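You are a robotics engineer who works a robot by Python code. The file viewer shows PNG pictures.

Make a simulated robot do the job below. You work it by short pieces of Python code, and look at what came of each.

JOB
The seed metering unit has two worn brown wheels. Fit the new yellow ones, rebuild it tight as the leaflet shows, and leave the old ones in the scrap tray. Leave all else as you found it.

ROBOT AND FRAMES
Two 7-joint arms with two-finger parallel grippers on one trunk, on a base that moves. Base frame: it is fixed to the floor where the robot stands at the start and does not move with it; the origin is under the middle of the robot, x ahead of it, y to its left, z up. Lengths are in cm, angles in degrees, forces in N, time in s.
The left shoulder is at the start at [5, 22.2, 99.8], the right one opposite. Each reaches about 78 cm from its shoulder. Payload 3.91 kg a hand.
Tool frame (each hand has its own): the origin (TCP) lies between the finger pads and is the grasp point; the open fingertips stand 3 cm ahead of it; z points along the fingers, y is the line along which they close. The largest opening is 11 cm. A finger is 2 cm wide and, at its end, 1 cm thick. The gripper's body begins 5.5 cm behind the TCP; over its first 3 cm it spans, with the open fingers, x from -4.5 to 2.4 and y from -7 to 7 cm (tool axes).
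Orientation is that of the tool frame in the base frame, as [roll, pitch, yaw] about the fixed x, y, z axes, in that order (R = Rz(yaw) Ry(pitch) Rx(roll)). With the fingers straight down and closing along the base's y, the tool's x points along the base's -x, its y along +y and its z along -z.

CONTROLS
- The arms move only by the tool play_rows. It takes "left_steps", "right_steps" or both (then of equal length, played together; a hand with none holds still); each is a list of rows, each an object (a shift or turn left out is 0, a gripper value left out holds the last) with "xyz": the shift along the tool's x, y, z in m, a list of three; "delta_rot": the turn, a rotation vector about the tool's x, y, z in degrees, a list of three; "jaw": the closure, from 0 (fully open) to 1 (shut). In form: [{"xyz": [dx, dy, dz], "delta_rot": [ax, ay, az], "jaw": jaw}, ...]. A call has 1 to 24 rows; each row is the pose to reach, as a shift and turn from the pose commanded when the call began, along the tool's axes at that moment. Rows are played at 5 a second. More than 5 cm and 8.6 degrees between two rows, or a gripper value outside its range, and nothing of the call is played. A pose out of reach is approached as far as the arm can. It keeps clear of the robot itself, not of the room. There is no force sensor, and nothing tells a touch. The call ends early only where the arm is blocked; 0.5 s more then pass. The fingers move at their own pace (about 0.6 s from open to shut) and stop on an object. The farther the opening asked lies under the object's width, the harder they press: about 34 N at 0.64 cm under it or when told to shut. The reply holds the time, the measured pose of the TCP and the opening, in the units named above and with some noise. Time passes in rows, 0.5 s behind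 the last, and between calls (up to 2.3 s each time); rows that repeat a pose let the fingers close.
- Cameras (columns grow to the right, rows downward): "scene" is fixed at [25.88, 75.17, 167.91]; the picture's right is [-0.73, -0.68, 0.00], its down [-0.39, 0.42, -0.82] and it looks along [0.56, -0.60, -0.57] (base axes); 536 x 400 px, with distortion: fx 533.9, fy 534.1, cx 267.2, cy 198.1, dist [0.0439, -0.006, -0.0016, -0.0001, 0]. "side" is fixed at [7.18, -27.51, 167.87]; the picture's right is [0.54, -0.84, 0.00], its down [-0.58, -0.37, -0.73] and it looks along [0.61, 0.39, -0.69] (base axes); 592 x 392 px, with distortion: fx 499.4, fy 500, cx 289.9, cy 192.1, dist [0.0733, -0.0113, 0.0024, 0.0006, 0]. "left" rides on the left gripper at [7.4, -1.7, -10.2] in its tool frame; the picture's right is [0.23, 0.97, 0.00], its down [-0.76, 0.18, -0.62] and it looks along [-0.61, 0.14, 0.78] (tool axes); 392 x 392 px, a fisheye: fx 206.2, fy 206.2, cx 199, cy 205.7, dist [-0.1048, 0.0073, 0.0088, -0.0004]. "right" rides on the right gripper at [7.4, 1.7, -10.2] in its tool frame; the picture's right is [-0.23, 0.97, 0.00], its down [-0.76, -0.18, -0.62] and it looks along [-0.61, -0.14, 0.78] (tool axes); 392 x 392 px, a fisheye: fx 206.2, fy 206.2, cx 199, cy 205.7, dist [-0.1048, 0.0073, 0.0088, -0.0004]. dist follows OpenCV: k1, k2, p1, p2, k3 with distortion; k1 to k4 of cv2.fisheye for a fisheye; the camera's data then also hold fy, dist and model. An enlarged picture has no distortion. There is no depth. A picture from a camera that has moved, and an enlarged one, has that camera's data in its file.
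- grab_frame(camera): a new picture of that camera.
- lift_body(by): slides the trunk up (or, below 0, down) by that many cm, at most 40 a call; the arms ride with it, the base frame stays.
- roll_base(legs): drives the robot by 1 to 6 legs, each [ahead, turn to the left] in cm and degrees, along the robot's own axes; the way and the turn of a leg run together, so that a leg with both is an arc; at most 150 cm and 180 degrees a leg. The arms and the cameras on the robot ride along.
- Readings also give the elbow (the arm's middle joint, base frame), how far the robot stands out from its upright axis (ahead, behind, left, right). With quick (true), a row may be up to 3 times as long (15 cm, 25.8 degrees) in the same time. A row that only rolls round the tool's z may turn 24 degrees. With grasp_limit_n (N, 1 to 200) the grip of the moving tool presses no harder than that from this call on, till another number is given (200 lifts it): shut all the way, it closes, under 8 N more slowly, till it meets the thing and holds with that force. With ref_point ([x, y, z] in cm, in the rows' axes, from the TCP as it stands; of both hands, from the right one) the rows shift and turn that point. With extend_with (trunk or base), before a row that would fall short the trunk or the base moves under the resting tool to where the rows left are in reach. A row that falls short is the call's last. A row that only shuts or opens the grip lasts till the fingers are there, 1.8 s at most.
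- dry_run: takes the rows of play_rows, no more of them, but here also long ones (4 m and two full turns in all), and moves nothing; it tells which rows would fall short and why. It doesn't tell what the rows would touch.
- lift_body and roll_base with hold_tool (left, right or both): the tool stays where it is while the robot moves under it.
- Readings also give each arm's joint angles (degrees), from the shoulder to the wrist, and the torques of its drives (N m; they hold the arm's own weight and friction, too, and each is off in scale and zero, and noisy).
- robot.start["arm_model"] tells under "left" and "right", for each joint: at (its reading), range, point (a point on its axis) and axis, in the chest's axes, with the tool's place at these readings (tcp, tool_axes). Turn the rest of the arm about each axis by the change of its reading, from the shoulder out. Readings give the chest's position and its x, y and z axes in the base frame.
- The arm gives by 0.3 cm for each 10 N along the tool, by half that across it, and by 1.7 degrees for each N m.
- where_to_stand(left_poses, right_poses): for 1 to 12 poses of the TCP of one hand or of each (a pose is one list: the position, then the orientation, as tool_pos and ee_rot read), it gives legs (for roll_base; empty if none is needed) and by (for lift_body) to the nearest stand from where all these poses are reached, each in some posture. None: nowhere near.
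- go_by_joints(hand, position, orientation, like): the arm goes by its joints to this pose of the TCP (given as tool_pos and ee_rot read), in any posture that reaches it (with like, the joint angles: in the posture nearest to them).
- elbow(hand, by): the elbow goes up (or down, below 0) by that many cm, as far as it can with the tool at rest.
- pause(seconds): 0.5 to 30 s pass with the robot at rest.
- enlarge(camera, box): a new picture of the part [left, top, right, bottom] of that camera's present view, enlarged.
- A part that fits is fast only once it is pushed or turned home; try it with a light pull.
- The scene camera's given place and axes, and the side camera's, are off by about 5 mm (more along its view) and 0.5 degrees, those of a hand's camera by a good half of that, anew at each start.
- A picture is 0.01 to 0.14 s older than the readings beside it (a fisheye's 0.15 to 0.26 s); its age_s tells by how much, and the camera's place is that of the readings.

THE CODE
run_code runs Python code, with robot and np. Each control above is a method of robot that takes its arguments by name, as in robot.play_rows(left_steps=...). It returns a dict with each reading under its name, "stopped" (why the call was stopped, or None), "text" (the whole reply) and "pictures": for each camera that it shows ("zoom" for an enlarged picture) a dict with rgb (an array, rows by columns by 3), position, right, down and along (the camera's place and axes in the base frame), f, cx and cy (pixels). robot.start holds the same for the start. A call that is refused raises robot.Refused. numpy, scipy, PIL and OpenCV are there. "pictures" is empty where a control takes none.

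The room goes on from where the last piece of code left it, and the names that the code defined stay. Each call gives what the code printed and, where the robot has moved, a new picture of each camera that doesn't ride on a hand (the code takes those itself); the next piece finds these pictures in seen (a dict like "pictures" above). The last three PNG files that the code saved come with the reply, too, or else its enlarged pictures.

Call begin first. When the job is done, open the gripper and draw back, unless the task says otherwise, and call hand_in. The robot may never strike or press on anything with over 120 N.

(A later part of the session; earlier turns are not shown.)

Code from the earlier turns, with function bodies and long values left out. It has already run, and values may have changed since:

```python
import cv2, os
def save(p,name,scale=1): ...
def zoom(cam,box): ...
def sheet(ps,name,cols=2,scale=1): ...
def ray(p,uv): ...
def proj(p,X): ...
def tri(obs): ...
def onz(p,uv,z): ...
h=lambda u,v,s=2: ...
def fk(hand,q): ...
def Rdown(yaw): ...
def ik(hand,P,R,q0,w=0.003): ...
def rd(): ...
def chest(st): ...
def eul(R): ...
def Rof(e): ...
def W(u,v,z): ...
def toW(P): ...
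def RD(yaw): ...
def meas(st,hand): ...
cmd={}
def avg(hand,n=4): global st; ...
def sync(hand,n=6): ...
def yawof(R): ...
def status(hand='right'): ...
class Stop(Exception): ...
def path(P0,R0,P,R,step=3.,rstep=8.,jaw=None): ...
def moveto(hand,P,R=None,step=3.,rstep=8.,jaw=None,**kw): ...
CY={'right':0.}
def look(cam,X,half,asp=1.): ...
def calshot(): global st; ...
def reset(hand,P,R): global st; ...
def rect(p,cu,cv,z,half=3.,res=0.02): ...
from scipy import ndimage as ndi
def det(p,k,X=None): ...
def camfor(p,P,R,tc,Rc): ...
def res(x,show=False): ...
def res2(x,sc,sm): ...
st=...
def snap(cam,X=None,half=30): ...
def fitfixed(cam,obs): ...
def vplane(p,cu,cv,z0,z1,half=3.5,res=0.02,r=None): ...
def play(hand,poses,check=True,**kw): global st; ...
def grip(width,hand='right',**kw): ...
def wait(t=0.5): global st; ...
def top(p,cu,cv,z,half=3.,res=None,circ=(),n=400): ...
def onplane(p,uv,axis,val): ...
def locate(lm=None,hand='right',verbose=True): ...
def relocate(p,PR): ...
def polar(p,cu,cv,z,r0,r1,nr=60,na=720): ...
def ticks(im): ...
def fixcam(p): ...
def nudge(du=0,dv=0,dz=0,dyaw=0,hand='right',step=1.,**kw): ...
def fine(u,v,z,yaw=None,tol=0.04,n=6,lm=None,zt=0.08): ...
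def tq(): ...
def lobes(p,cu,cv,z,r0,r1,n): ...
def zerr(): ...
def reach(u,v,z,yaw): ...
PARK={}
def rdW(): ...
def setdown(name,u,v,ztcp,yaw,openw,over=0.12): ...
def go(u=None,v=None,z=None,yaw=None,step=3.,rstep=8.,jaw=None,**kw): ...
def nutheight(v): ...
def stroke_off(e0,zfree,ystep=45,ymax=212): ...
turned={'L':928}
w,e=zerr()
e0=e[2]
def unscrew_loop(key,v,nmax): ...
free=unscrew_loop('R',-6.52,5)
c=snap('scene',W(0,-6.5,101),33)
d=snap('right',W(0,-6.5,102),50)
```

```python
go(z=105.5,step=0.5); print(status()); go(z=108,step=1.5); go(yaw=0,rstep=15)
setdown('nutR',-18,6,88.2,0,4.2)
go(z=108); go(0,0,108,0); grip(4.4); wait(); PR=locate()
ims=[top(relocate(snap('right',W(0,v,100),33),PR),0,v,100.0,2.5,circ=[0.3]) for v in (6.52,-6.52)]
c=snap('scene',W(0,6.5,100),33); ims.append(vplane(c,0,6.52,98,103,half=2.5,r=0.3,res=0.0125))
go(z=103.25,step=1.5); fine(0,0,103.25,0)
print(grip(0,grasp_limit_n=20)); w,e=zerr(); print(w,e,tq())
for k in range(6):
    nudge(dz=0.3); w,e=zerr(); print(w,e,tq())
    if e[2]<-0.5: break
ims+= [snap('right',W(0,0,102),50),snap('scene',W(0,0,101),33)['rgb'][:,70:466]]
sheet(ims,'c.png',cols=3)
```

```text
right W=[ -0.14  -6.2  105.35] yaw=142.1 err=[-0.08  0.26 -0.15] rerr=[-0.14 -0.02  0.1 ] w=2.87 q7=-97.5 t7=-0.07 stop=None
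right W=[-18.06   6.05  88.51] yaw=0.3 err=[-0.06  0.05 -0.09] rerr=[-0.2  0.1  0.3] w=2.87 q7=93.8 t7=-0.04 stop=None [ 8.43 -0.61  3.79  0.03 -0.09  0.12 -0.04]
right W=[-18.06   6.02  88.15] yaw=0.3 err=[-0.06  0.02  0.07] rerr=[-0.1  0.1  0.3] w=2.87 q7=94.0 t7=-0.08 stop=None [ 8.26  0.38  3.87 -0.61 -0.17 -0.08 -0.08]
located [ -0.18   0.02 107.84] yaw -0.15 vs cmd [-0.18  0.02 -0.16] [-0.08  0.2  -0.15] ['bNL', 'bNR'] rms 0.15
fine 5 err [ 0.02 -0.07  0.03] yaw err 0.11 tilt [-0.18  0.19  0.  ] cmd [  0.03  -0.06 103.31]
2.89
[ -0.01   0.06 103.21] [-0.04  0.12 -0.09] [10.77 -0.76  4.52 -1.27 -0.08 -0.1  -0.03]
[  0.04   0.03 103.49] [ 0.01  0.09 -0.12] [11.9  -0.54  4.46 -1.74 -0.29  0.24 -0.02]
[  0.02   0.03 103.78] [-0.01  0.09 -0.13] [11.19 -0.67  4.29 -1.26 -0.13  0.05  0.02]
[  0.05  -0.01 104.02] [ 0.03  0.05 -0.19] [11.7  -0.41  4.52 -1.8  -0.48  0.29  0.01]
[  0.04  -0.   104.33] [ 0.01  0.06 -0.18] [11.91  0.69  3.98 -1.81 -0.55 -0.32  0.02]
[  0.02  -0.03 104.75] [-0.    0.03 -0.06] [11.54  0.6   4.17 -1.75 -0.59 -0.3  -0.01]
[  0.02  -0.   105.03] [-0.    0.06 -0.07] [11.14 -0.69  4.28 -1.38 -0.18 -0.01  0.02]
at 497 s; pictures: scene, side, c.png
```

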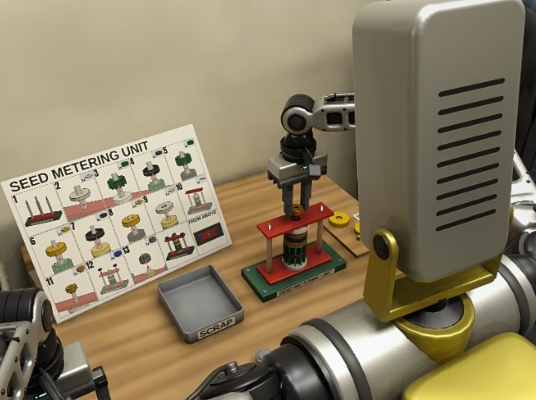

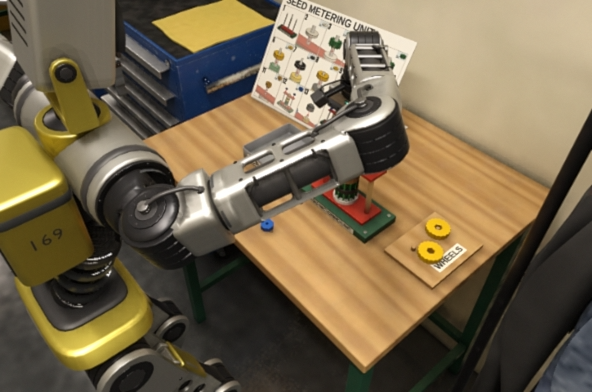

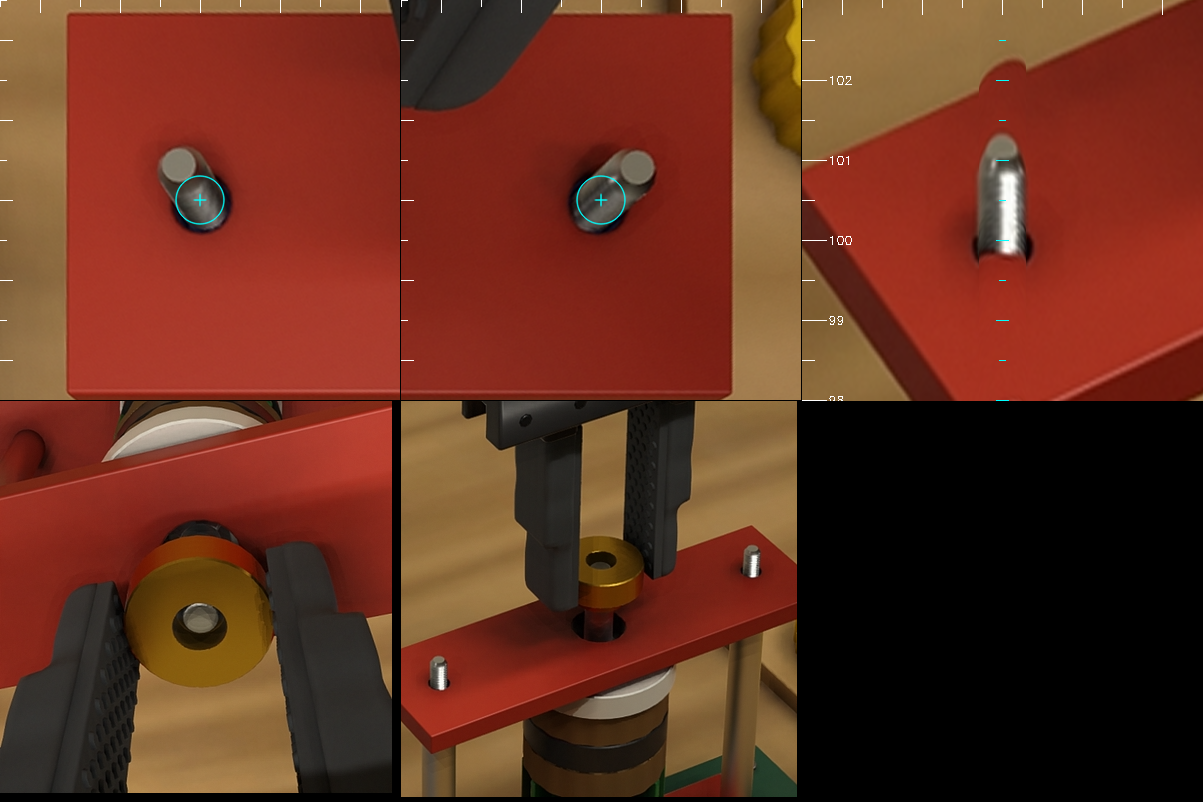

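```python
def touchdown(z0,z1,dz=0.15,thr=0.22):
    go(z=z0,step=0.7); log=[]; z=z0; base=rdW()[2]-z0; base=float(np.clip(base,-0.08,0.08))
    while z>z1:
        z-=dz; go(z=z); e=rdW()[2]-z; log.append((round(z,2),round(float(e),2),float(tq()[0])))
        if e-base>thr: break
    print(log); return rdW()[2]
go(z=108,step=1); wait(); c=snap('scene',W(0,0,104.5),33); ims=[vplane(c,0,0,102,107,half=2.5,res=0.0125)]
go(-18,-0.5,108); go(z=91)
zc=touchdown(89.6,88.2); print('contact',zc)
go(z=zc-0.05); PARK['bush']=(rdW(),0); grip(3.4); grip(4.4); go(z=zc+4,step=1.5); wait()
d=snap('right',W(-18,-0.5,86),40); ims.append(top(d,-18,-0.5,zc-2.3,2.5,circ=[1.5]))
go(z=108); go(0,0,108,-90); wait(); ims.append(snap('side',W(-18,2,86),33))
sheet(ims,'c.png',cols=3)
```

```text
[(89.45, 0.05, 7.79), (89.3, 0.04, 8.03), (89.15, 0.06, 8.21), (89.0, -0.02, 8.12), (88.85, -0.06, 8.11), (88.7, 0.08, 7.19), (88.55, 0.23, 6.56), (88.4, 0.38, 5.52)]
contact 88.78
at 514 s; pictures: scene, side, c.png
```

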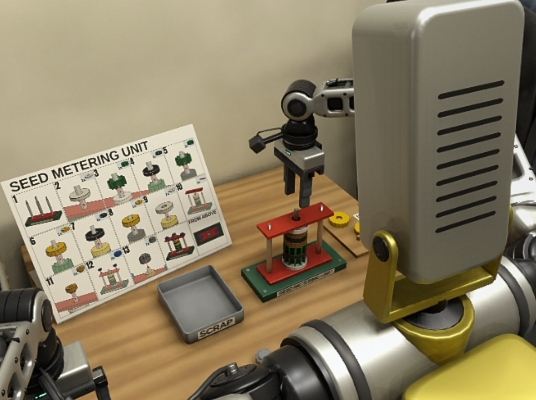

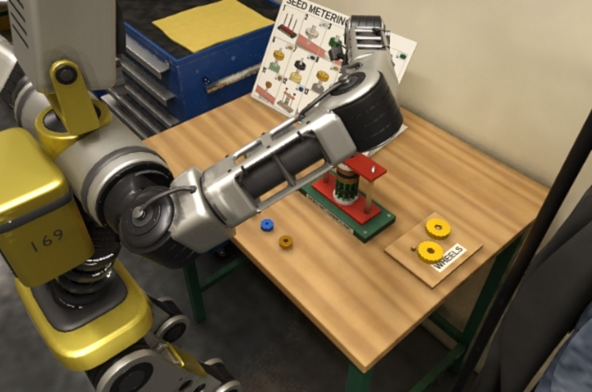

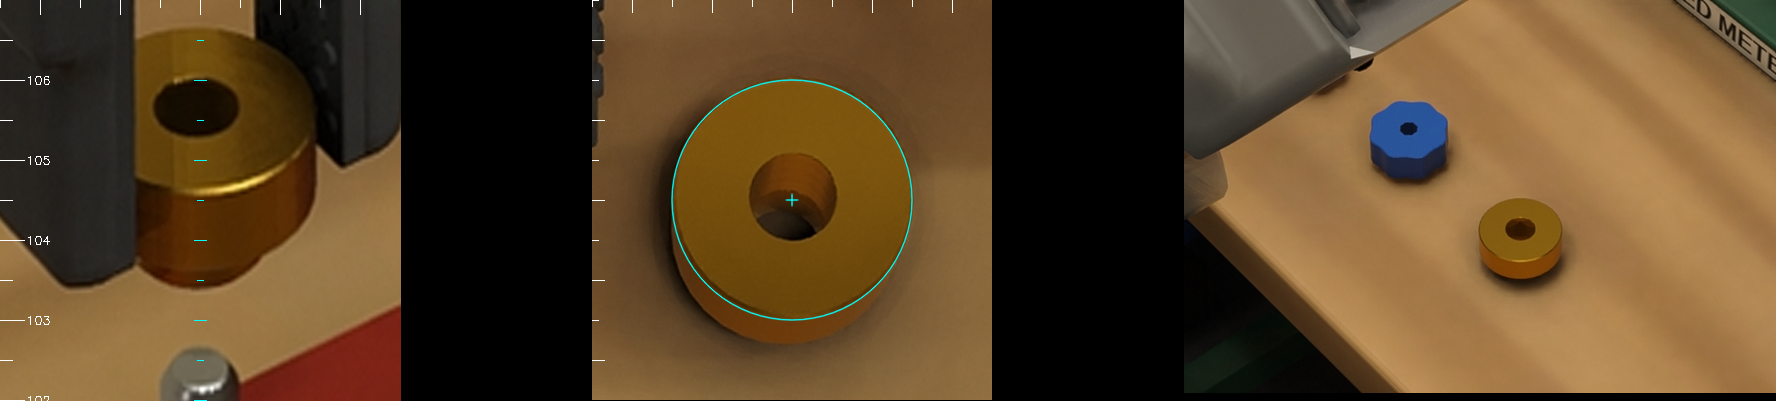

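```python
grip(6.4); go(z=102.6,step=1.5); fine(0,0,102.2,-90)
print(grip(0,grasp_limit_n=200)); w,e=zerr(); print(w,e,tq()); PLATE0=locate()
ims=[snap('right',W(0,6.5,100),33),snap('right',W(0,0,100),50),snap('right',W(0,-6.5,100),33)]
for k in range(5):
    nudge(dz=0.3); w,e=zerr(); print(w,e,tq())
    if e[2]<-0.5: break
ims+=[snap('right',W(0,6.5,101.4),33),snap('right',W(0,-6.5,101.4),33),snap('scene',W(0,0,101),33)['rgb'][:,70:466]]
sheet(ims,'c.png',cols=3)
```

```text
fine 3 err [-0.01 -0.02  0.04] yaw err -0.06 tilt [-0.01 -0.01  0.  ] cmd [ -0.01   0.05 102.33]
4.76
[ -0.01  -0.02 102.2 ] [ 0.   -0.07 -0.13] [11.18 -0.56  4.02 -1.45 -0.11  0.   -0.03]
located [ -0.01  -0.02 102.21] yaw -89.89 vs cmd [ 0.01 -0.07 -0.13] [ 0.08 -0.1   0.11] ['bNL', 'bFL'] rms 0.09
[ -0.     0.06 102.56] [ 0.01  0.01 -0.07] [11.84 -0.04  4.55 -1.7  -0.08  0.02 -0.01]
[ -0.06   0.01 102.89] [-0.05 -0.04 -0.04] [11.21 -0.81  4.47 -1.8  -0.04  0.05 -0.04]
[ -0.02  -0.01 103.24] [-0.   -0.06  0.01] [11.51 -0.33  4.12 -1.9  -0.1   0.01 -0.06]
[ -0.06   0.01 103.49] [-0.04 -0.04 -0.04] [11.32 -0.06  4.27 -1.94 -0.11  0.04 -0.01]
[ -0.02   0.14 103.77] [-0.01  0.09 -0.06] [11.34 -0.53  4.47 -1.49  0.    0.21 -0.07]
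at 526 s; pictures: scene, side, c.png
```

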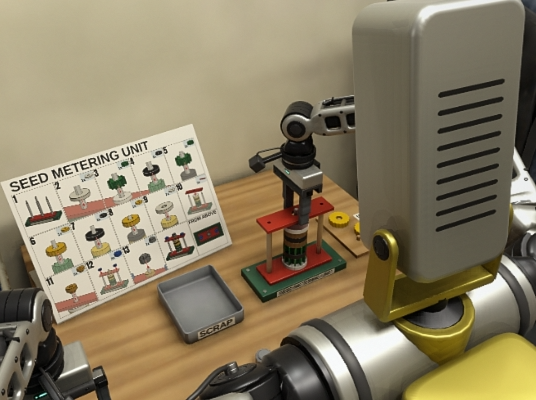

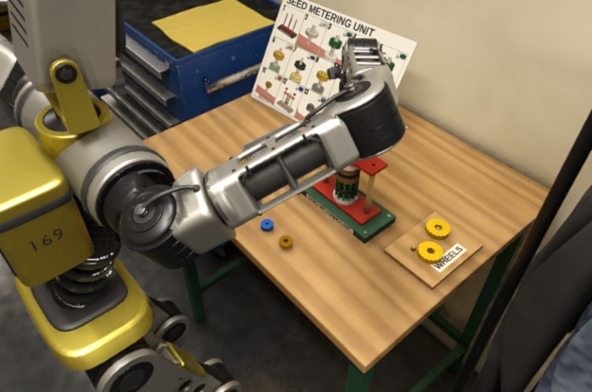

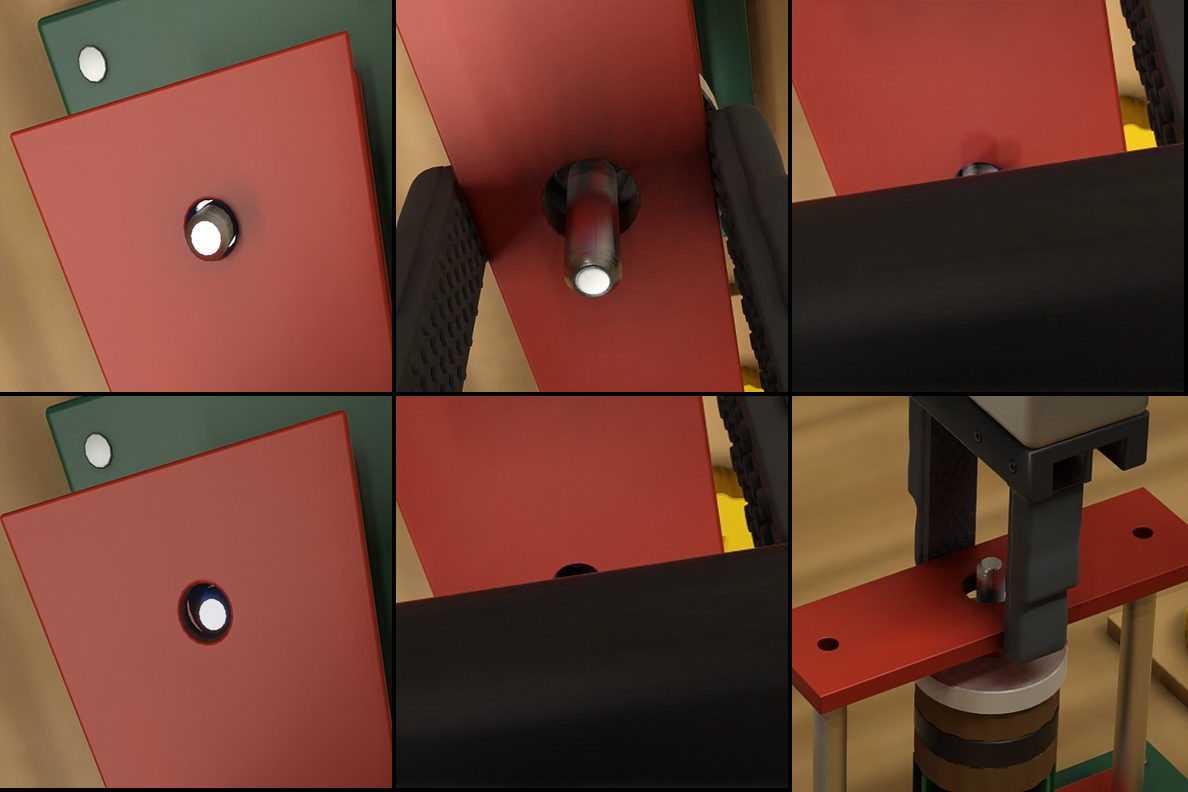

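```python
go(z=108,step=0.8); go(-11.3,0,108); go(z=90.5)
zc=touchdown(88.6,87.6); print('contact',zc)
go(z=zc-0.05); PARK['plate']=(rdW(),-90); grip(5.2); grip(5.9); go(z=zc+4,step=1.5); wait()
ims=[snap('right')]
go(z=108); go(2,0,108,0); grip(8); wait(); PR=locate()
p=relocate(snap('right',W(0,0,99),40),PR); ims.append(top(p,0,0,98.85,3,circ=[2.8]))
go(0,2,108,-90); wait(); PR=locate()
p=relocate(snap('right',W(0,0,99),33),PR); ims.append(top(p,0,0,98.85,1.5))
c=snap('scene',W(0,0,99),33); ims.append(vplane(c,0,0,97,103,half=3,res=0.015,r=0.75)); ims.append(top(c,0,0,98.85,1.5))
c=snap('side',W(0,0,99),33); ims.append(top(c,0,0,98.85,1.5))
sheet(ims,'c.png',cols=3,scale=1.15)
```

```text
[(88.45, -0.04, 10.2), (88.3, -0.07, 9.68), (88.15, -0.08, 9.52), (88.0, -0.02, 10.08), (87.85, 0.13, 9.2), (87.7, 0.28, 7.1)]
contact 87.98
located [  1.9    0.   108.01] yaw 0.14 vs cmd [-0.1   0.    0.01] [0.07 0.3  0.14] ['bNL', 'bNR'] rms 0.10
located [  0.02   1.94 107.94] yaw -89.85 vs cmd [ 0.02 -0.06 -0.06] [-0.    0.21  0.15] ['bNL', 'bFL', 'bFR'] rms 0.18
at 547 s; pictures: scene, side, c.png
```

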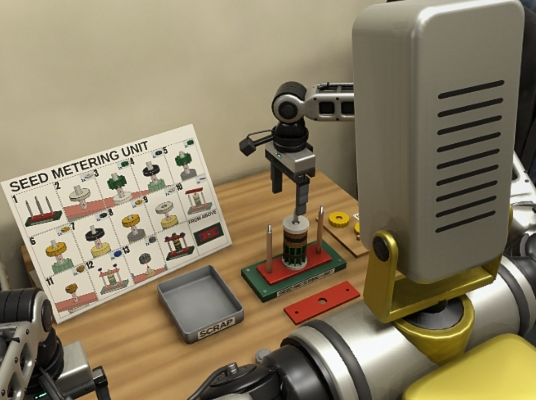

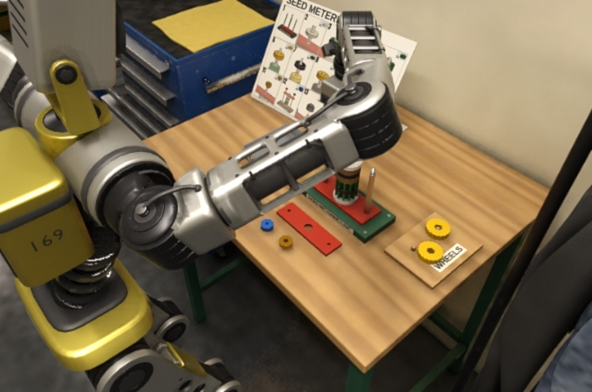

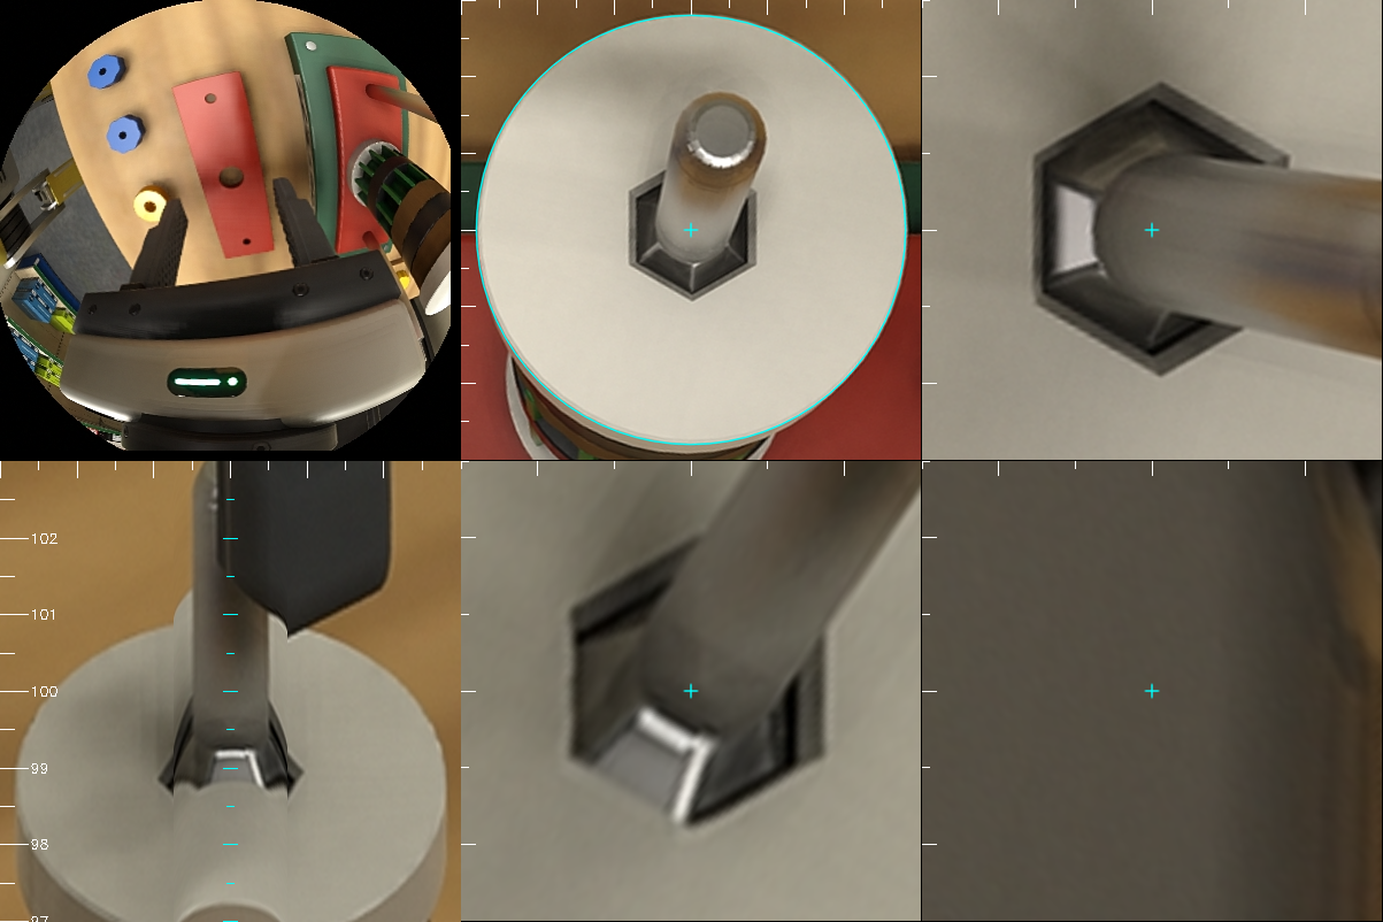

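```python
def liftoff(z1,dz=0.4):
    log=[]
    while toW(cmd['right'][0])[2]<z1:
        nudge(dz=dz); w,e=zerr(); log.append((*np.round(w,2).tolist(),round(float(e[2]),2)))
        if e[2]<-0.55: print(log); raise Stop('held')
    print(log)
go(0,0,108,0); grip(7.0); go(z=101.5,step=1.5); fine(0,0,101.1,0)
print(grip(0)); w,e=zerr(); print(w,e,tq())
liftoff(103)
ims=[snap('right',W(0,0,101),60),snap('scene',W(0,0,100),33)]
go(z=108,step=0.8); go(-13,-15,108); go(z=90.5)
zc=touchdown(88.6,87.6); print('contact',zc)
go(z=zc-0.05); PARK['white']=(rdW(),0); grip(6.1); grip(7.0); go(z=zc+4,step=1.5); wait()
ims.append(top(snap('right',W(-13,-15,86),50),-13,-15,85.95,3.2,circ=[2.8]))
sheet(ims,'c.png',cols=3)
```

```text
fine 5 err [ 0.07  0.03 -0.01] yaw err -0.21 tilt [-0.3  -0.01 -0.  ] cmd [  0.02  -0.12 101.15]
5.4
[ -0.06  -0.01 101.12] [-0.07  0.11 -0.03] [11.37 -0.01  4.39 -0.61 -0.07 -0.02  0.  ]
[(-0.07, -0.01, 101.5, -0.05), (-0.07, -0.01, 101.88, -0.07), (-0.07, 0.0, 102.29, -0.06), (0.03, 0.07, 102.65, -0.1), (0.04, 0.06, 102.95, -0.2)]
[(88.45, -0.12, 7.21), (88.3, -0.08, 6.33), (88.15, -0.23, 7.1), (88.0, -0.1, 6.21), (87.85, 0.04, 5.49), (87.7, 0.19, 5.09), (87.55, 0.34, 5.29)]
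contact 87.89
at 576 s; pictures: scene, side, c.png
```

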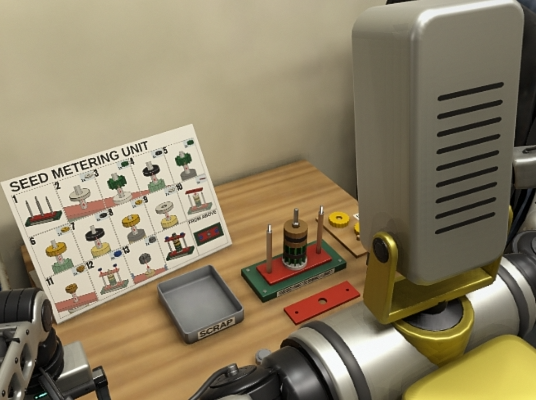

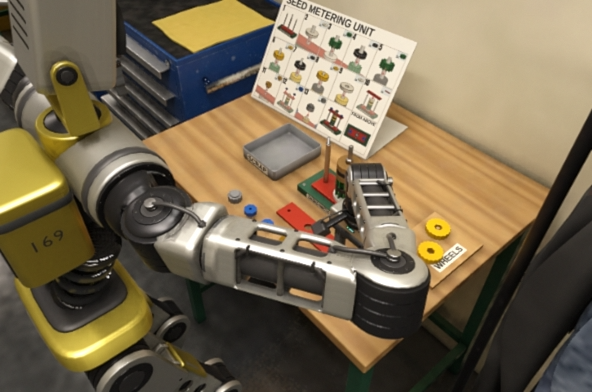

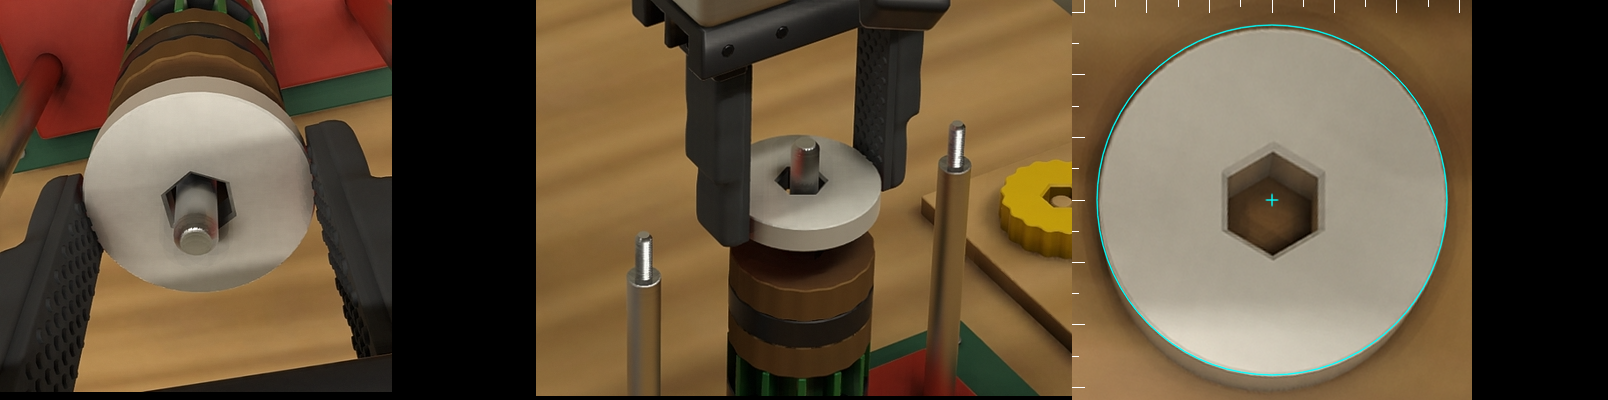

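```python
go(z=108); go(0,0,108,0); grip(6.6); go(z=100.3,step=1.5); fine(0,0,99.9,0,tol=0.06)
print(grip(0)); w,e=zerr(); print(w,e,tq())
ims=[snap('right',W(0,0,98),60)]
liftoff(102.8)
go(z=108,step=0.8); wait()
c=snap('scene',W(0,23,86),50); ims.append(top(c,0,23,87.6,10))
c2=snap('side',W(0,23,86),40); ims.append(top(c2,0,23,87.6,10))
c3=snap('scene',W(0,0,98),33); ims.append(vplane(c3,0,0,96,103,half=3,res=0.0175,r=0.75))
for a in [(-3,22.5,88.5,0),(3,22.5,88.5,0),(3,22.5,95,0),(3,22.5,108,0),(-3,22.5,108,0)]: reach(*a)
sheet(ims,'c.png',cols=4)
```

```text
fine 5 err [-0.04 -0.03  0.01] yaw err -0.23 tilt [ 0.08 -0.1   0.  ] cmd [  0.11   0.01 100.01]
5.0
[ 0.04  0.02 99.9 ] [-0.07  0.01 -0.11] [11.3  -0.31  4.62 -0.4  -0.09 -0.01 -0.03]
[(0.05, 0.03, 100.27, -0.14), (0.06, 0.01, 100.78, -0.03), (0.02, 0.01, 101.14, -0.07), (0.02, -0.0, 101.53, -0.08), (0.05, 0.03, 101.9, -0.11), (0.12, 0.13, 102.27, -0.14), (0.11, 0.05, 102.67, -0.14)]
(-3, 22.5, 88.5, 0) every row is in reach
(3, 22.5, 88.5, 0) right hand would fall short: row 1 (row 1: joint 2 at its end (1 is at the shoulder); short by 0.6 cm and 0.0 degrees; the last pose is in reach with the trunk moved by -5.0 cm; with extend_with the robot looks for a place from which the rows are in reach)
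(3, 22.5, 95, 0) every row is in reach
(3, 22.5, 108, 0) every row is in reach
(-3, 22.5, 108, 0) every row is in reach
at 598 s; pictures: scene, side, c.png
```

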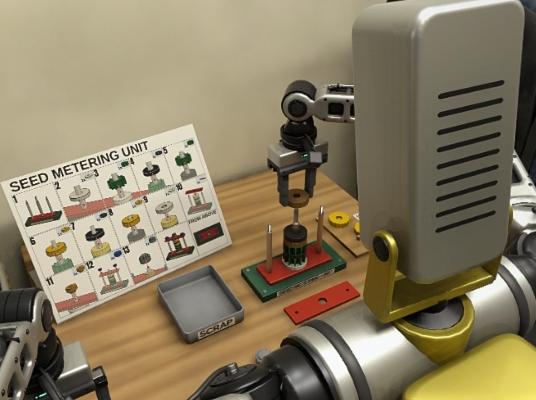

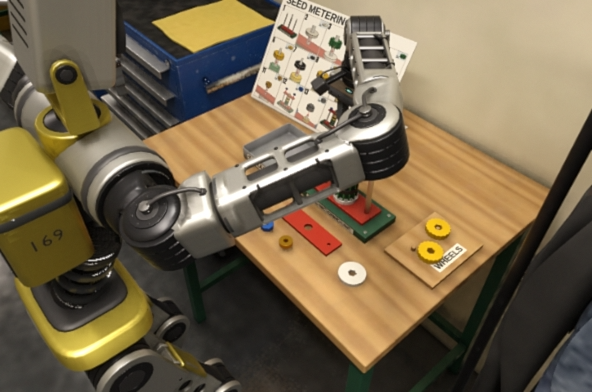

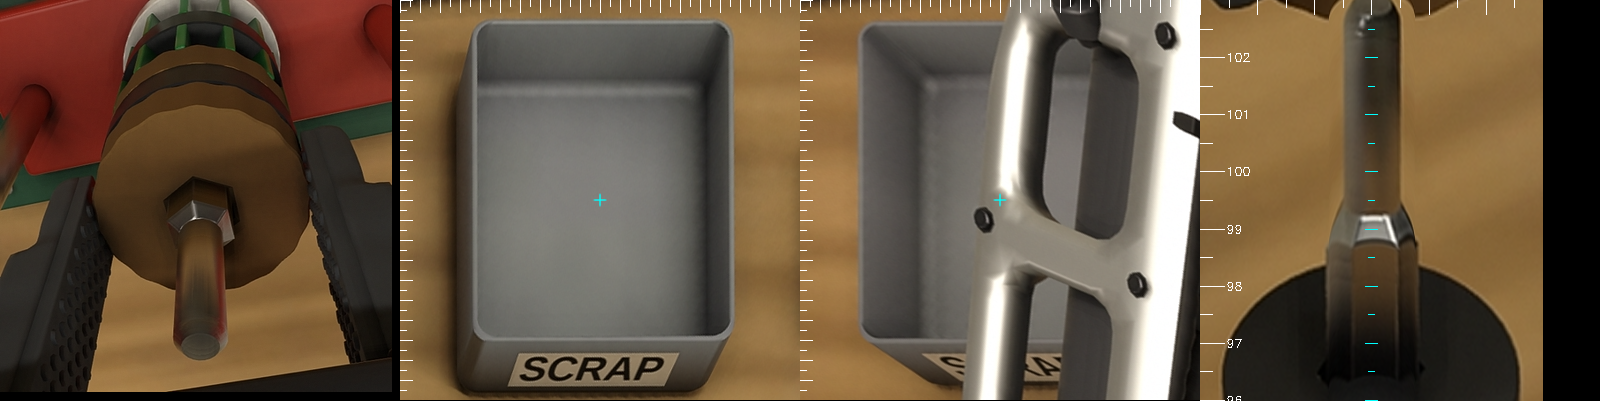

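```python
reach(2.2,21.8,88.0,0)
go(2.2,21.8,108); go(z=92); print(status())
zc=touchdown(89.0,88.0); print('contact',zc)
go(z=zc-0.05); grip(5.5); grip(6.0); go(z=zc+6,step=1.5); wait()
ims=[snap('right',W(2,22,86),70)]
go(z=108); go(0,0,108,0); grip(6.6); go(z=99,step=1.5); fine(0,0,98.65,0,tol=0.06)
print(grip(0)); w,e=zerr(); print(w,e,tq())
ims.append(snap('right',W(0,0,96.5),60)); ims.append(snap('scene',W(0,0,98),40))
liftoff(102.6)
sheet(ims,'c.png',cols=3)
```

```text
(2.2, 21.8, 88.0, 0) every row is in reach
right W=[ 2.18 21.85 91.94] yaw=0.2 err=[-0.02  0.05 -0.06] rerr=[ 0.1 -0.2  0.2] w=5.0 q7=47.6 t7=-0.01 stop=None
[(88.85, 0.07, 11.63), (88.7, 0.22, 11.48)]
contact 88.92
fine 3 err [ 0.03 -0.05 -0.04] yaw err 0.18 tilt [ 0.1 -0.2  0. ] cmd [ 0.   -0.07 98.78]
5.0
[-0.03  0.02 98.68] [-0.03  0.09 -0.1 ] [11.32 -0.43  4.75 -0.59 -0.07 -0.06 -0.02]
[(-0.03, 0.02, 98.98, -0.2), (-0.03, 0.01, 99.49, -0.09), (-0.03, -0.0, 99.89, -0.09), (0.03, 0.0, 100.31, -0.07), (-0.01, -0.05, 100.72, -0.06), (-0.03, -0.04, 101.04, -0.14), (-0.03, -0.03, 101.46, -0.12), (0.02, -0.02, 101.86, -0.12), (0.02, -0.02, 102.29, -0.09), (0.01, -0.03, 102.67, -0.12)]
at 629 s; pictures: scene, side, c.png
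```

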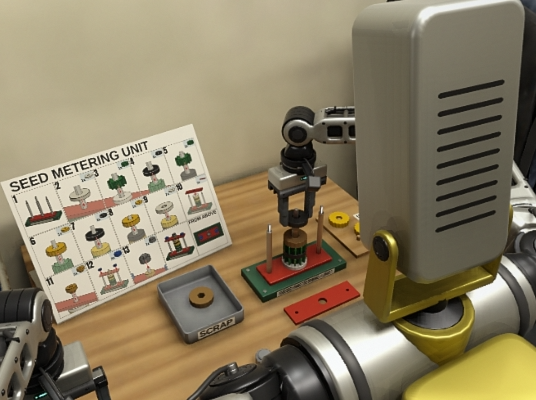

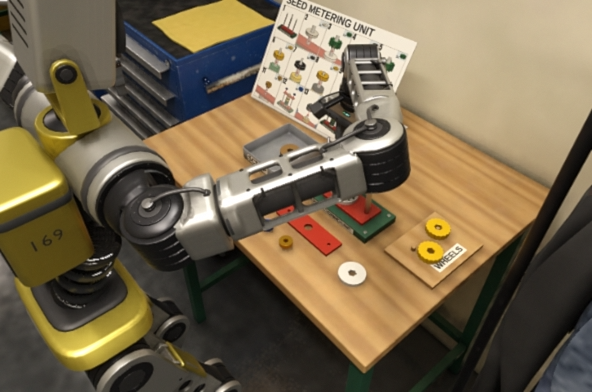

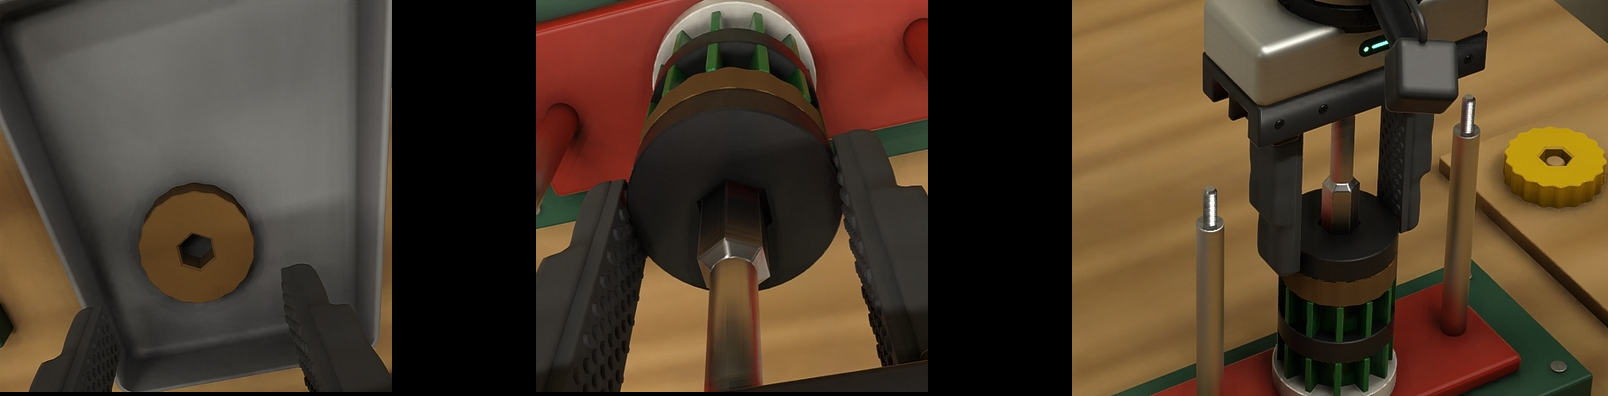

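```python
go(z=108,step=0.8); go(-12,13.8,108); go(z=90.5)
zc=touchdown(88.8,87.6); print('contact',zc)
go(z=zc-0.05); PARK['black']=(rdW(),0); grip(5.6); grip(6.4); go(z=zc+4,step=1.5); wait()
ims=[top(snap('right',W(-12,13.8,86),50),-12,13.8,86.1,3.2,circ=[2.6])]
go(z=108); go(0,0,108,0); grip(6.6); go(z=99,step=1.5); go(z=97.9,step=0.4); print(status(),tq()); fine(0,0,97.5,0,tol=0.06); print(tq())
print(grip(0)); w,e=zerr(); print(w,e,tq())
ims.append(snap('right',W(0,0,95.3),60)); ims.append(snap('scene',W(0,0,98),40))
liftoff(102.6)
sheet(ims,'c.png',cols=3)
```

```text
[(88.65, 0.05, 9.92), (88.5, 0.08, 9.75), (88.35, 0.06, 9.68), (88.2, 0.02, 9.79), (88.05, 0.16, 9.43), (87.9, 0.3, 7.78)]
contact 88.2
right W=[-0.24  0.03 97.95] yaw=-0.1 err=[-0.24  0.03  0.05] rerr=[-0.   0.  -0.1] w=6.59 q7=52.3 t7=0.0 stop=None [10.97 -0.73  4.67 -0.55 -0.09  0.07  0.  ]
fine 2 err [ 0.02 -0.   -0.  ] yaw err 0.16 tilt [ 0.02 -0.01  0.  ] cmd [ 0.1  -0.03 97.62]
[11.29 -0.26  4.71 -0.8  -0.13 -0.04 -0.01]
4.97
[-0.02  0.01 97.52] [-0.12  0.04 -0.1 ] [11.08 -0.29  4.37 -0.47 -0.07 -0.02 -0.04]
[(0.01, -0.03, 97.91, -0.11), (0.02, 0.02, 98.34, -0.08), (0.01, 0.01, 98.74, -0.08), (0.01, 0.01, 99.11, -0.11), (-0.03, 0.04, 99.47, -0.15), (0.01, 0.01, 99.87, -0.15), (0.02, 0.02, 100.27, -0.15), (0.01, 0.02, 100.67, -0.15), (0.03, 0.02, 101.16, -0.06), (-0.01, 0.04, 101.52, -0.1), (0.02, 0.01, 101.91, -0.11), (-0.01, 0.03, 102.21, -0.22), (0.16, 0.09, 102.72, -0.11)]
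at 666 s; pictures: scene, side, c.png
```

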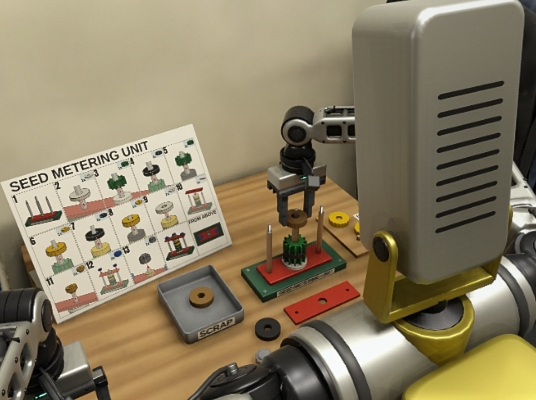

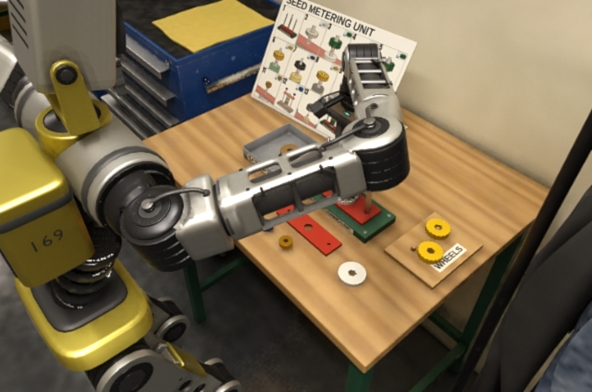

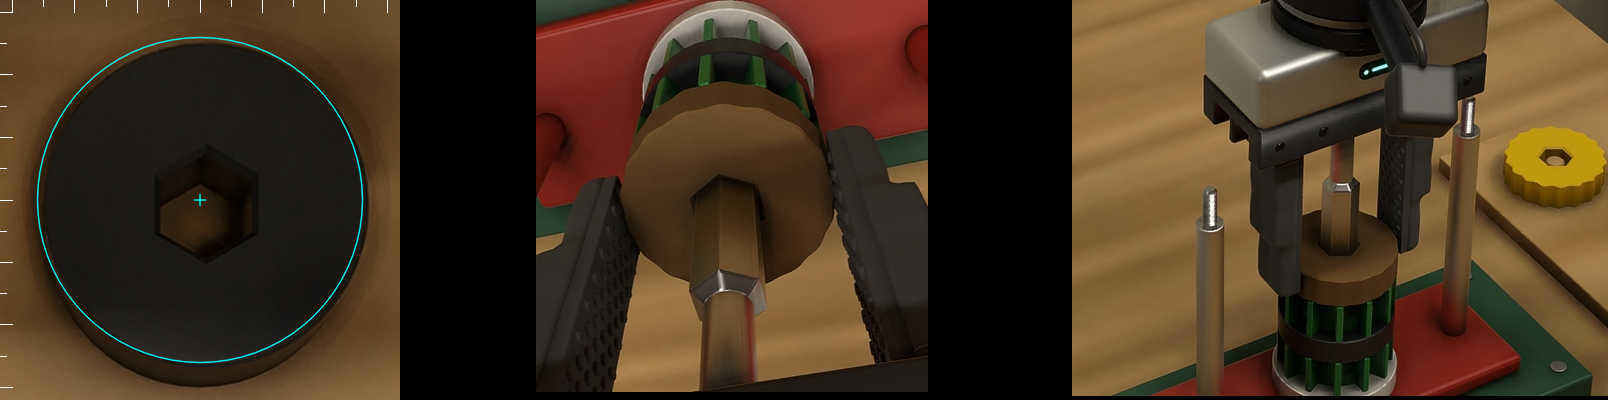

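```python
go(z=108,step=0.8); go(-3.3,23,108); go(z=92); print(status())
zc=touchdown(89.6,88.3); print('contact',zc)
go(z=zc-0.05); grip(5.5); grip(6.0); go(z=zc+6,step=1.5); wait()
ims=[snap('right',W(-1,22,86),80)]
go(z=108); wait(); ims.append(snap('scene',W(0,0,95),36)['rgb'][:,70:466])
reach(9,-19.1,89,0); reach(9,-19.1,97,0)
go(3,-19,108); go(6,-19.5,96); grip(7.0); wait(); print(status(),st['right_elbow'])
ims.append(snap('right'))
pA=snap('right',W(9.02,-19.09,87),36); pB=snap('right',W(2.54,-22.14,87),36)
ims+=[top(pA,9.02,-19.09,87,3.2,circ=[2.6]),top(pB,2.54,-22.14,87,3.2,circ=[2.6])]
sheet(ims,'c.png',cols=3,scale=1.1)
```

```text
right W=[-3.31 23.07 91.92] yaw=-0.2 err=[-0.01  0.07 -0.08] rerr=[-0.  -0.2 -0.2] w=4.97 q7=64.9 t7=0.02 stop=None
[(89.45, 0.05, 11.31), (89.3, 0.11, 10.98), (89.15, -0.04, 10.95), (89.0, 0.05, 10.83), (88.85, 0.05, 11.3), (88.7, 0.16, 9.97), (88.55, 0.31, 9.2)]
contact 88.86
(9, -19.1, 89, 0) every row is in reach
(9, -19.1, 97, 0) every row is in reach
right W=[  5.94 -19.41  96.17] yaw=-0.2 err=[-0.06  0.09  0.17] rerr=[-0.  -0.2 -0.2] w=7.02 q7=18.0 t7=0.03 stop=None [54.35, -13.41, 119.39]
at 688 s; pictures: scene, side, c.png
```

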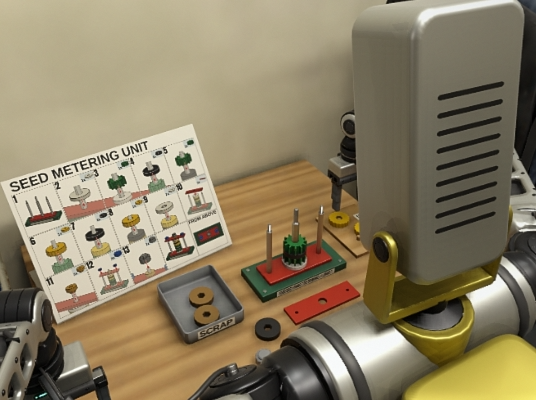

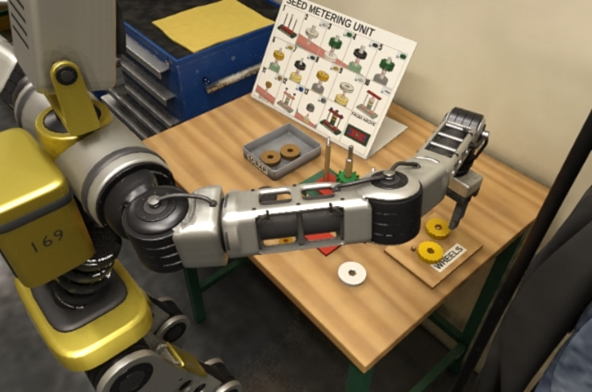

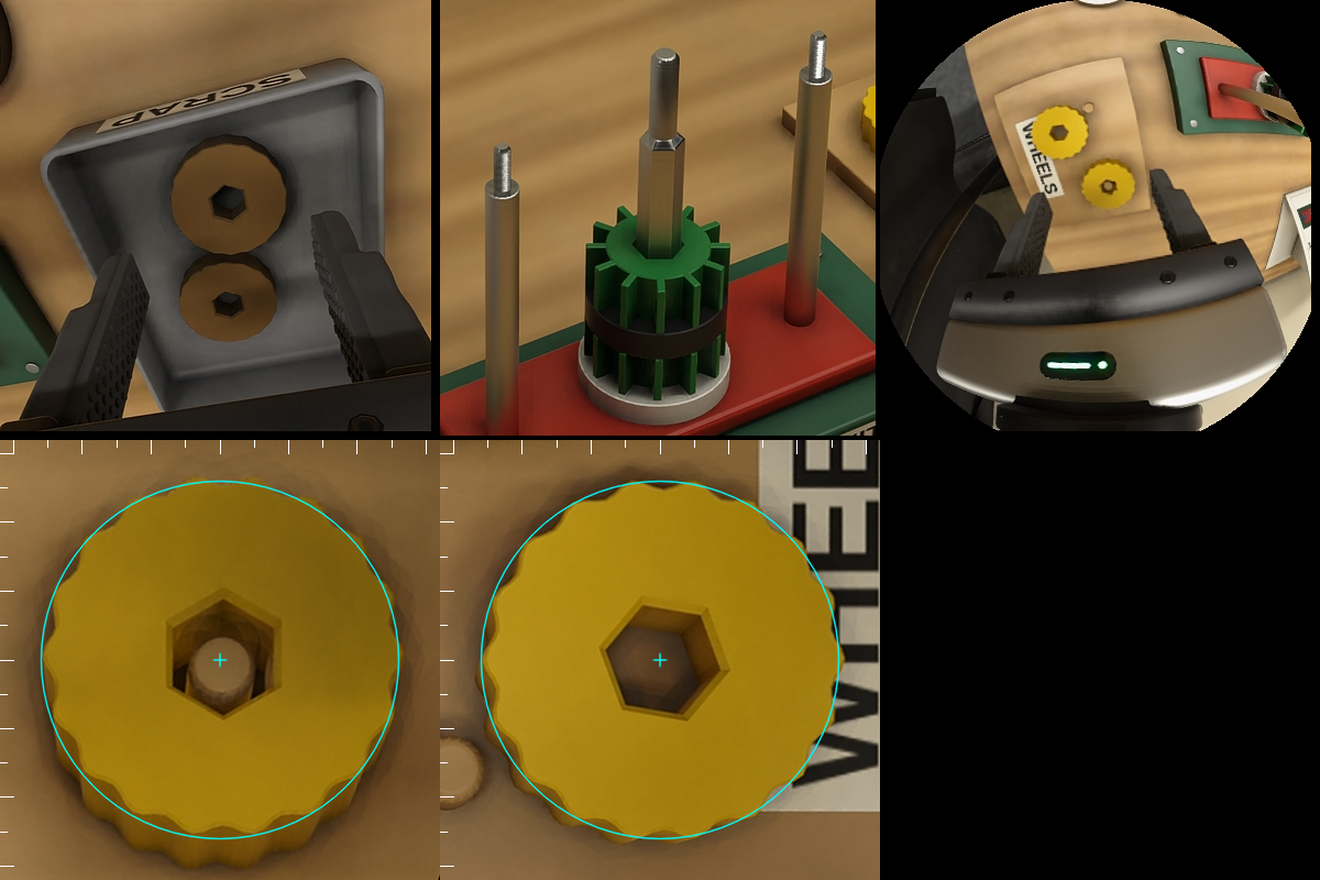

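```python
def hexfit(p,cu,cv,z,af=1.65,th0=None,search=0.3):
    res=0.01; im,uu,vv=rect(p,cu,cv,z,1.5,res); g=cv2.GaussianBlur(im.astype(np.float32),(0,0),1.5); g=np.log(g+8); n=g.shape[0]; c=(n-1)/2
    t=np.linspace(-0.75,0.75,13)
    def pts(x,off):
        du,dv,th,a=x; out=[]
        for k in range(6):
            an=np.radians(th+30+60*k); nn=np.array([np.cos(an),np.sin(an)]); tt=np.array([-nn[1],nn[0]])
            out.append(np.array([du,dv])+nn*(a/2+off)+np.outer(t*a/2*np.tan(np.pi/6),tt))
        return np.concatenate(out)
    def samp(q): return np.stack([ndi.map_coordinates(g[...,i],[c-q[:,0]/res,c-q[:,1]/res],order=1,mode='nearest') for i in range(3)],1)
    def score(x):
        d=np.linalg.norm(samp(pts(x,0.02))-samp(pts(x,-0.02)),axis=1)
        flat=np.linalg.norm(samp(pts(x,0.11))-samp(pts(x,0.04)),axis=1)
        return np.mean(np.sqrt(d+1e-3))-np.mean(np.sqrt(flat+1e-3))
    best=[]
    for th in (np.arange(-30,30,5) if th0 is None else th0+np.array([-5,0,5])):
        for du in np.arange(-search,search+.01,0.04):
            for dv in np.arange(-search,search+.01,0.04): best.append((score((du,dv,th,af)),du,dv,th))
    best.sort(reverse=True)
    from scipy.optimize import minimize
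    rs=[]
    for b in best[:4]:
        x0=np.array([b[1],b[2],b[3],af]); sim=np.vstack([x0,x0+np.diag([.02,.02,2,.02])])
        r_=minimize(lambda x:-score(x)+2*max(0,abs(x[3]-af)-0.04),x0,method='Nelder-Mead',options={'initial_simplex':sim,'xatol':1e-3,'fatol':1e-5}); rs.append((r_.fun,r_.x))
    f,x=min(rs,key=lambda a:a[0]); im=im.copy()
    cor=np.array([[x[0]+x[3]/np.sqrt(3)*np.cos(np.radians(x[2]+60*k)),x[1]+x[3]/np.sqrt(3)*np.sin(np.radians(x[2]+60*k))] for k in range(6)])
    for q in cor: cv2.circle(im,(int((c-q[1]/res)*16),int((c-q[0]/res)*16)),40,(0,255,255),1,cv2.LINE_AA,4)
    return np.array([cu+x[0],cv+x[1],x[2],x[3]]),im
PR=locate(); pA=relocate(pA,PR); pB=relocate(pB,PR)
hA,iA=hexfit(pA,9.02,-19.09,87); hB,iB=hexfit(pB,2.54,-22.14,87); print(hA,hB)
go(hA[0],hA[1],93,hA[2]+10); grip(6.4); go(z=89.6,step=1); fine(hA[0],hA[1],89.1,hA[2]+10,tol=0.08)
p=relocate(snap('right',W(hA[0],hA[1],87),50),locate()); hA2,i2=hexfit(p,hA[0],hA[1],87,th0=0); print(hA2)
sheet([iA,iB,i2,cv2.resize(p['rgb'],(300,300))],'c.png',cols=4)
```

```text
located [  5.95 -19.38  96.06] yaw -0.19 vs cmd [-0.05  0.12  0.06] [-0.01 -0.21 -0.19] ['bNR', 'bFR'] rms 0.17
[  9.06 -19.1   -0.13   1.68] [  2.55 -22.15  20.05   1.68]
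fine 4 err [ 0.02 -0.01  0.04] yaw err -0.22 tilt [0.19 0.01 0.  ] cmd [  9.14 -18.97  89.17]
located [  9.05 -19.09  89.06] yaw 10.10 vs cmd [-0.09 -0.11 -0.11] [0.19 0.   0.23] ['bNR', 'bFR'] rms 0.08
[  9.09 -19.09  -0.19   1.69]
at 695 s; pictures: scene, side, c.png
```

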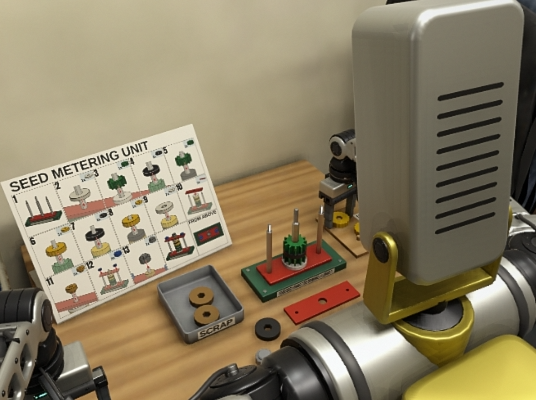

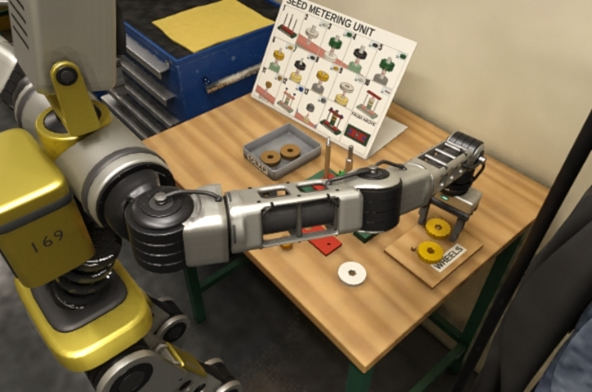

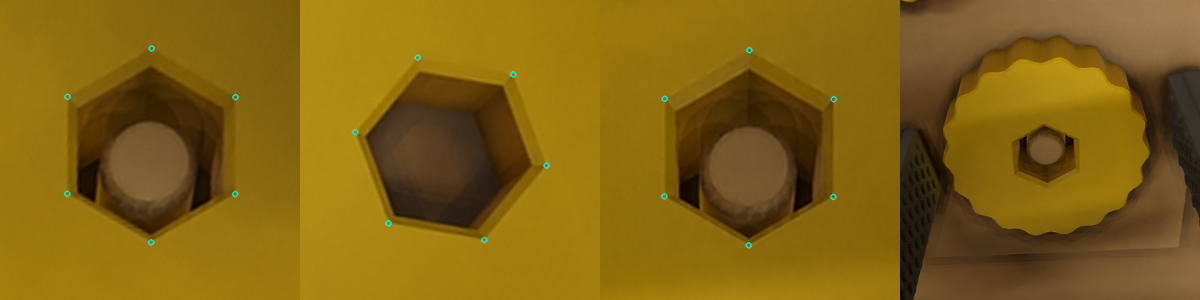

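```python
print(grip(0)); wait(); P,R=locate(); HOLD={'top':toW(P)[2]-87.0,'th':1.4}
go(z=91,step=0.4); go(z=108); go(0,0,108); wait()
def inhand(th0=0):
    PR=locate(); w=toW(PR[0]); z=w[2]-HOLD['top']
    p=relocate(snap('right',W(w[0],w[1],z),45),PR); hx,im=hexfit(p,w[0],w[1],z,af=1.68,th0=th0)
    HOLD['c']=PR[1].T@(W(hx[0],hx[1],z)-PR[0]); HOLD['dyaw']=hx[2]-yawof(PR[1]); print('hex',hx,'in tool',HOLD['c'],'dyaw %.2f'%HOLD['dyaw'])
    return p,im
p,im=inhand()
sheet([p,im,snap('scene',W(0,0,104),33)],'c.png',cols=3)
```

```text
5.06
located [  9.05 -19.08  89.04] yaw 10.10 vs cmd [-0.09 -0.11 -0.13] [0.19 0.01 0.22] ['bNR', 'bFR'] rms 0.07
located [ -0.1   -0.15 107.81] yaw 10.11 vs cmd [-0.1  -0.15 -0.19] [0.21 0.01 0.24] ['bNL', 'bNR'] rms 0.04
hex [-0.04 -0.16 -0.08  1.66] in tool [-0.06 -0.03  2.04] dyaw -10.19
at 702 s; pictures: scene, side, c.png
```

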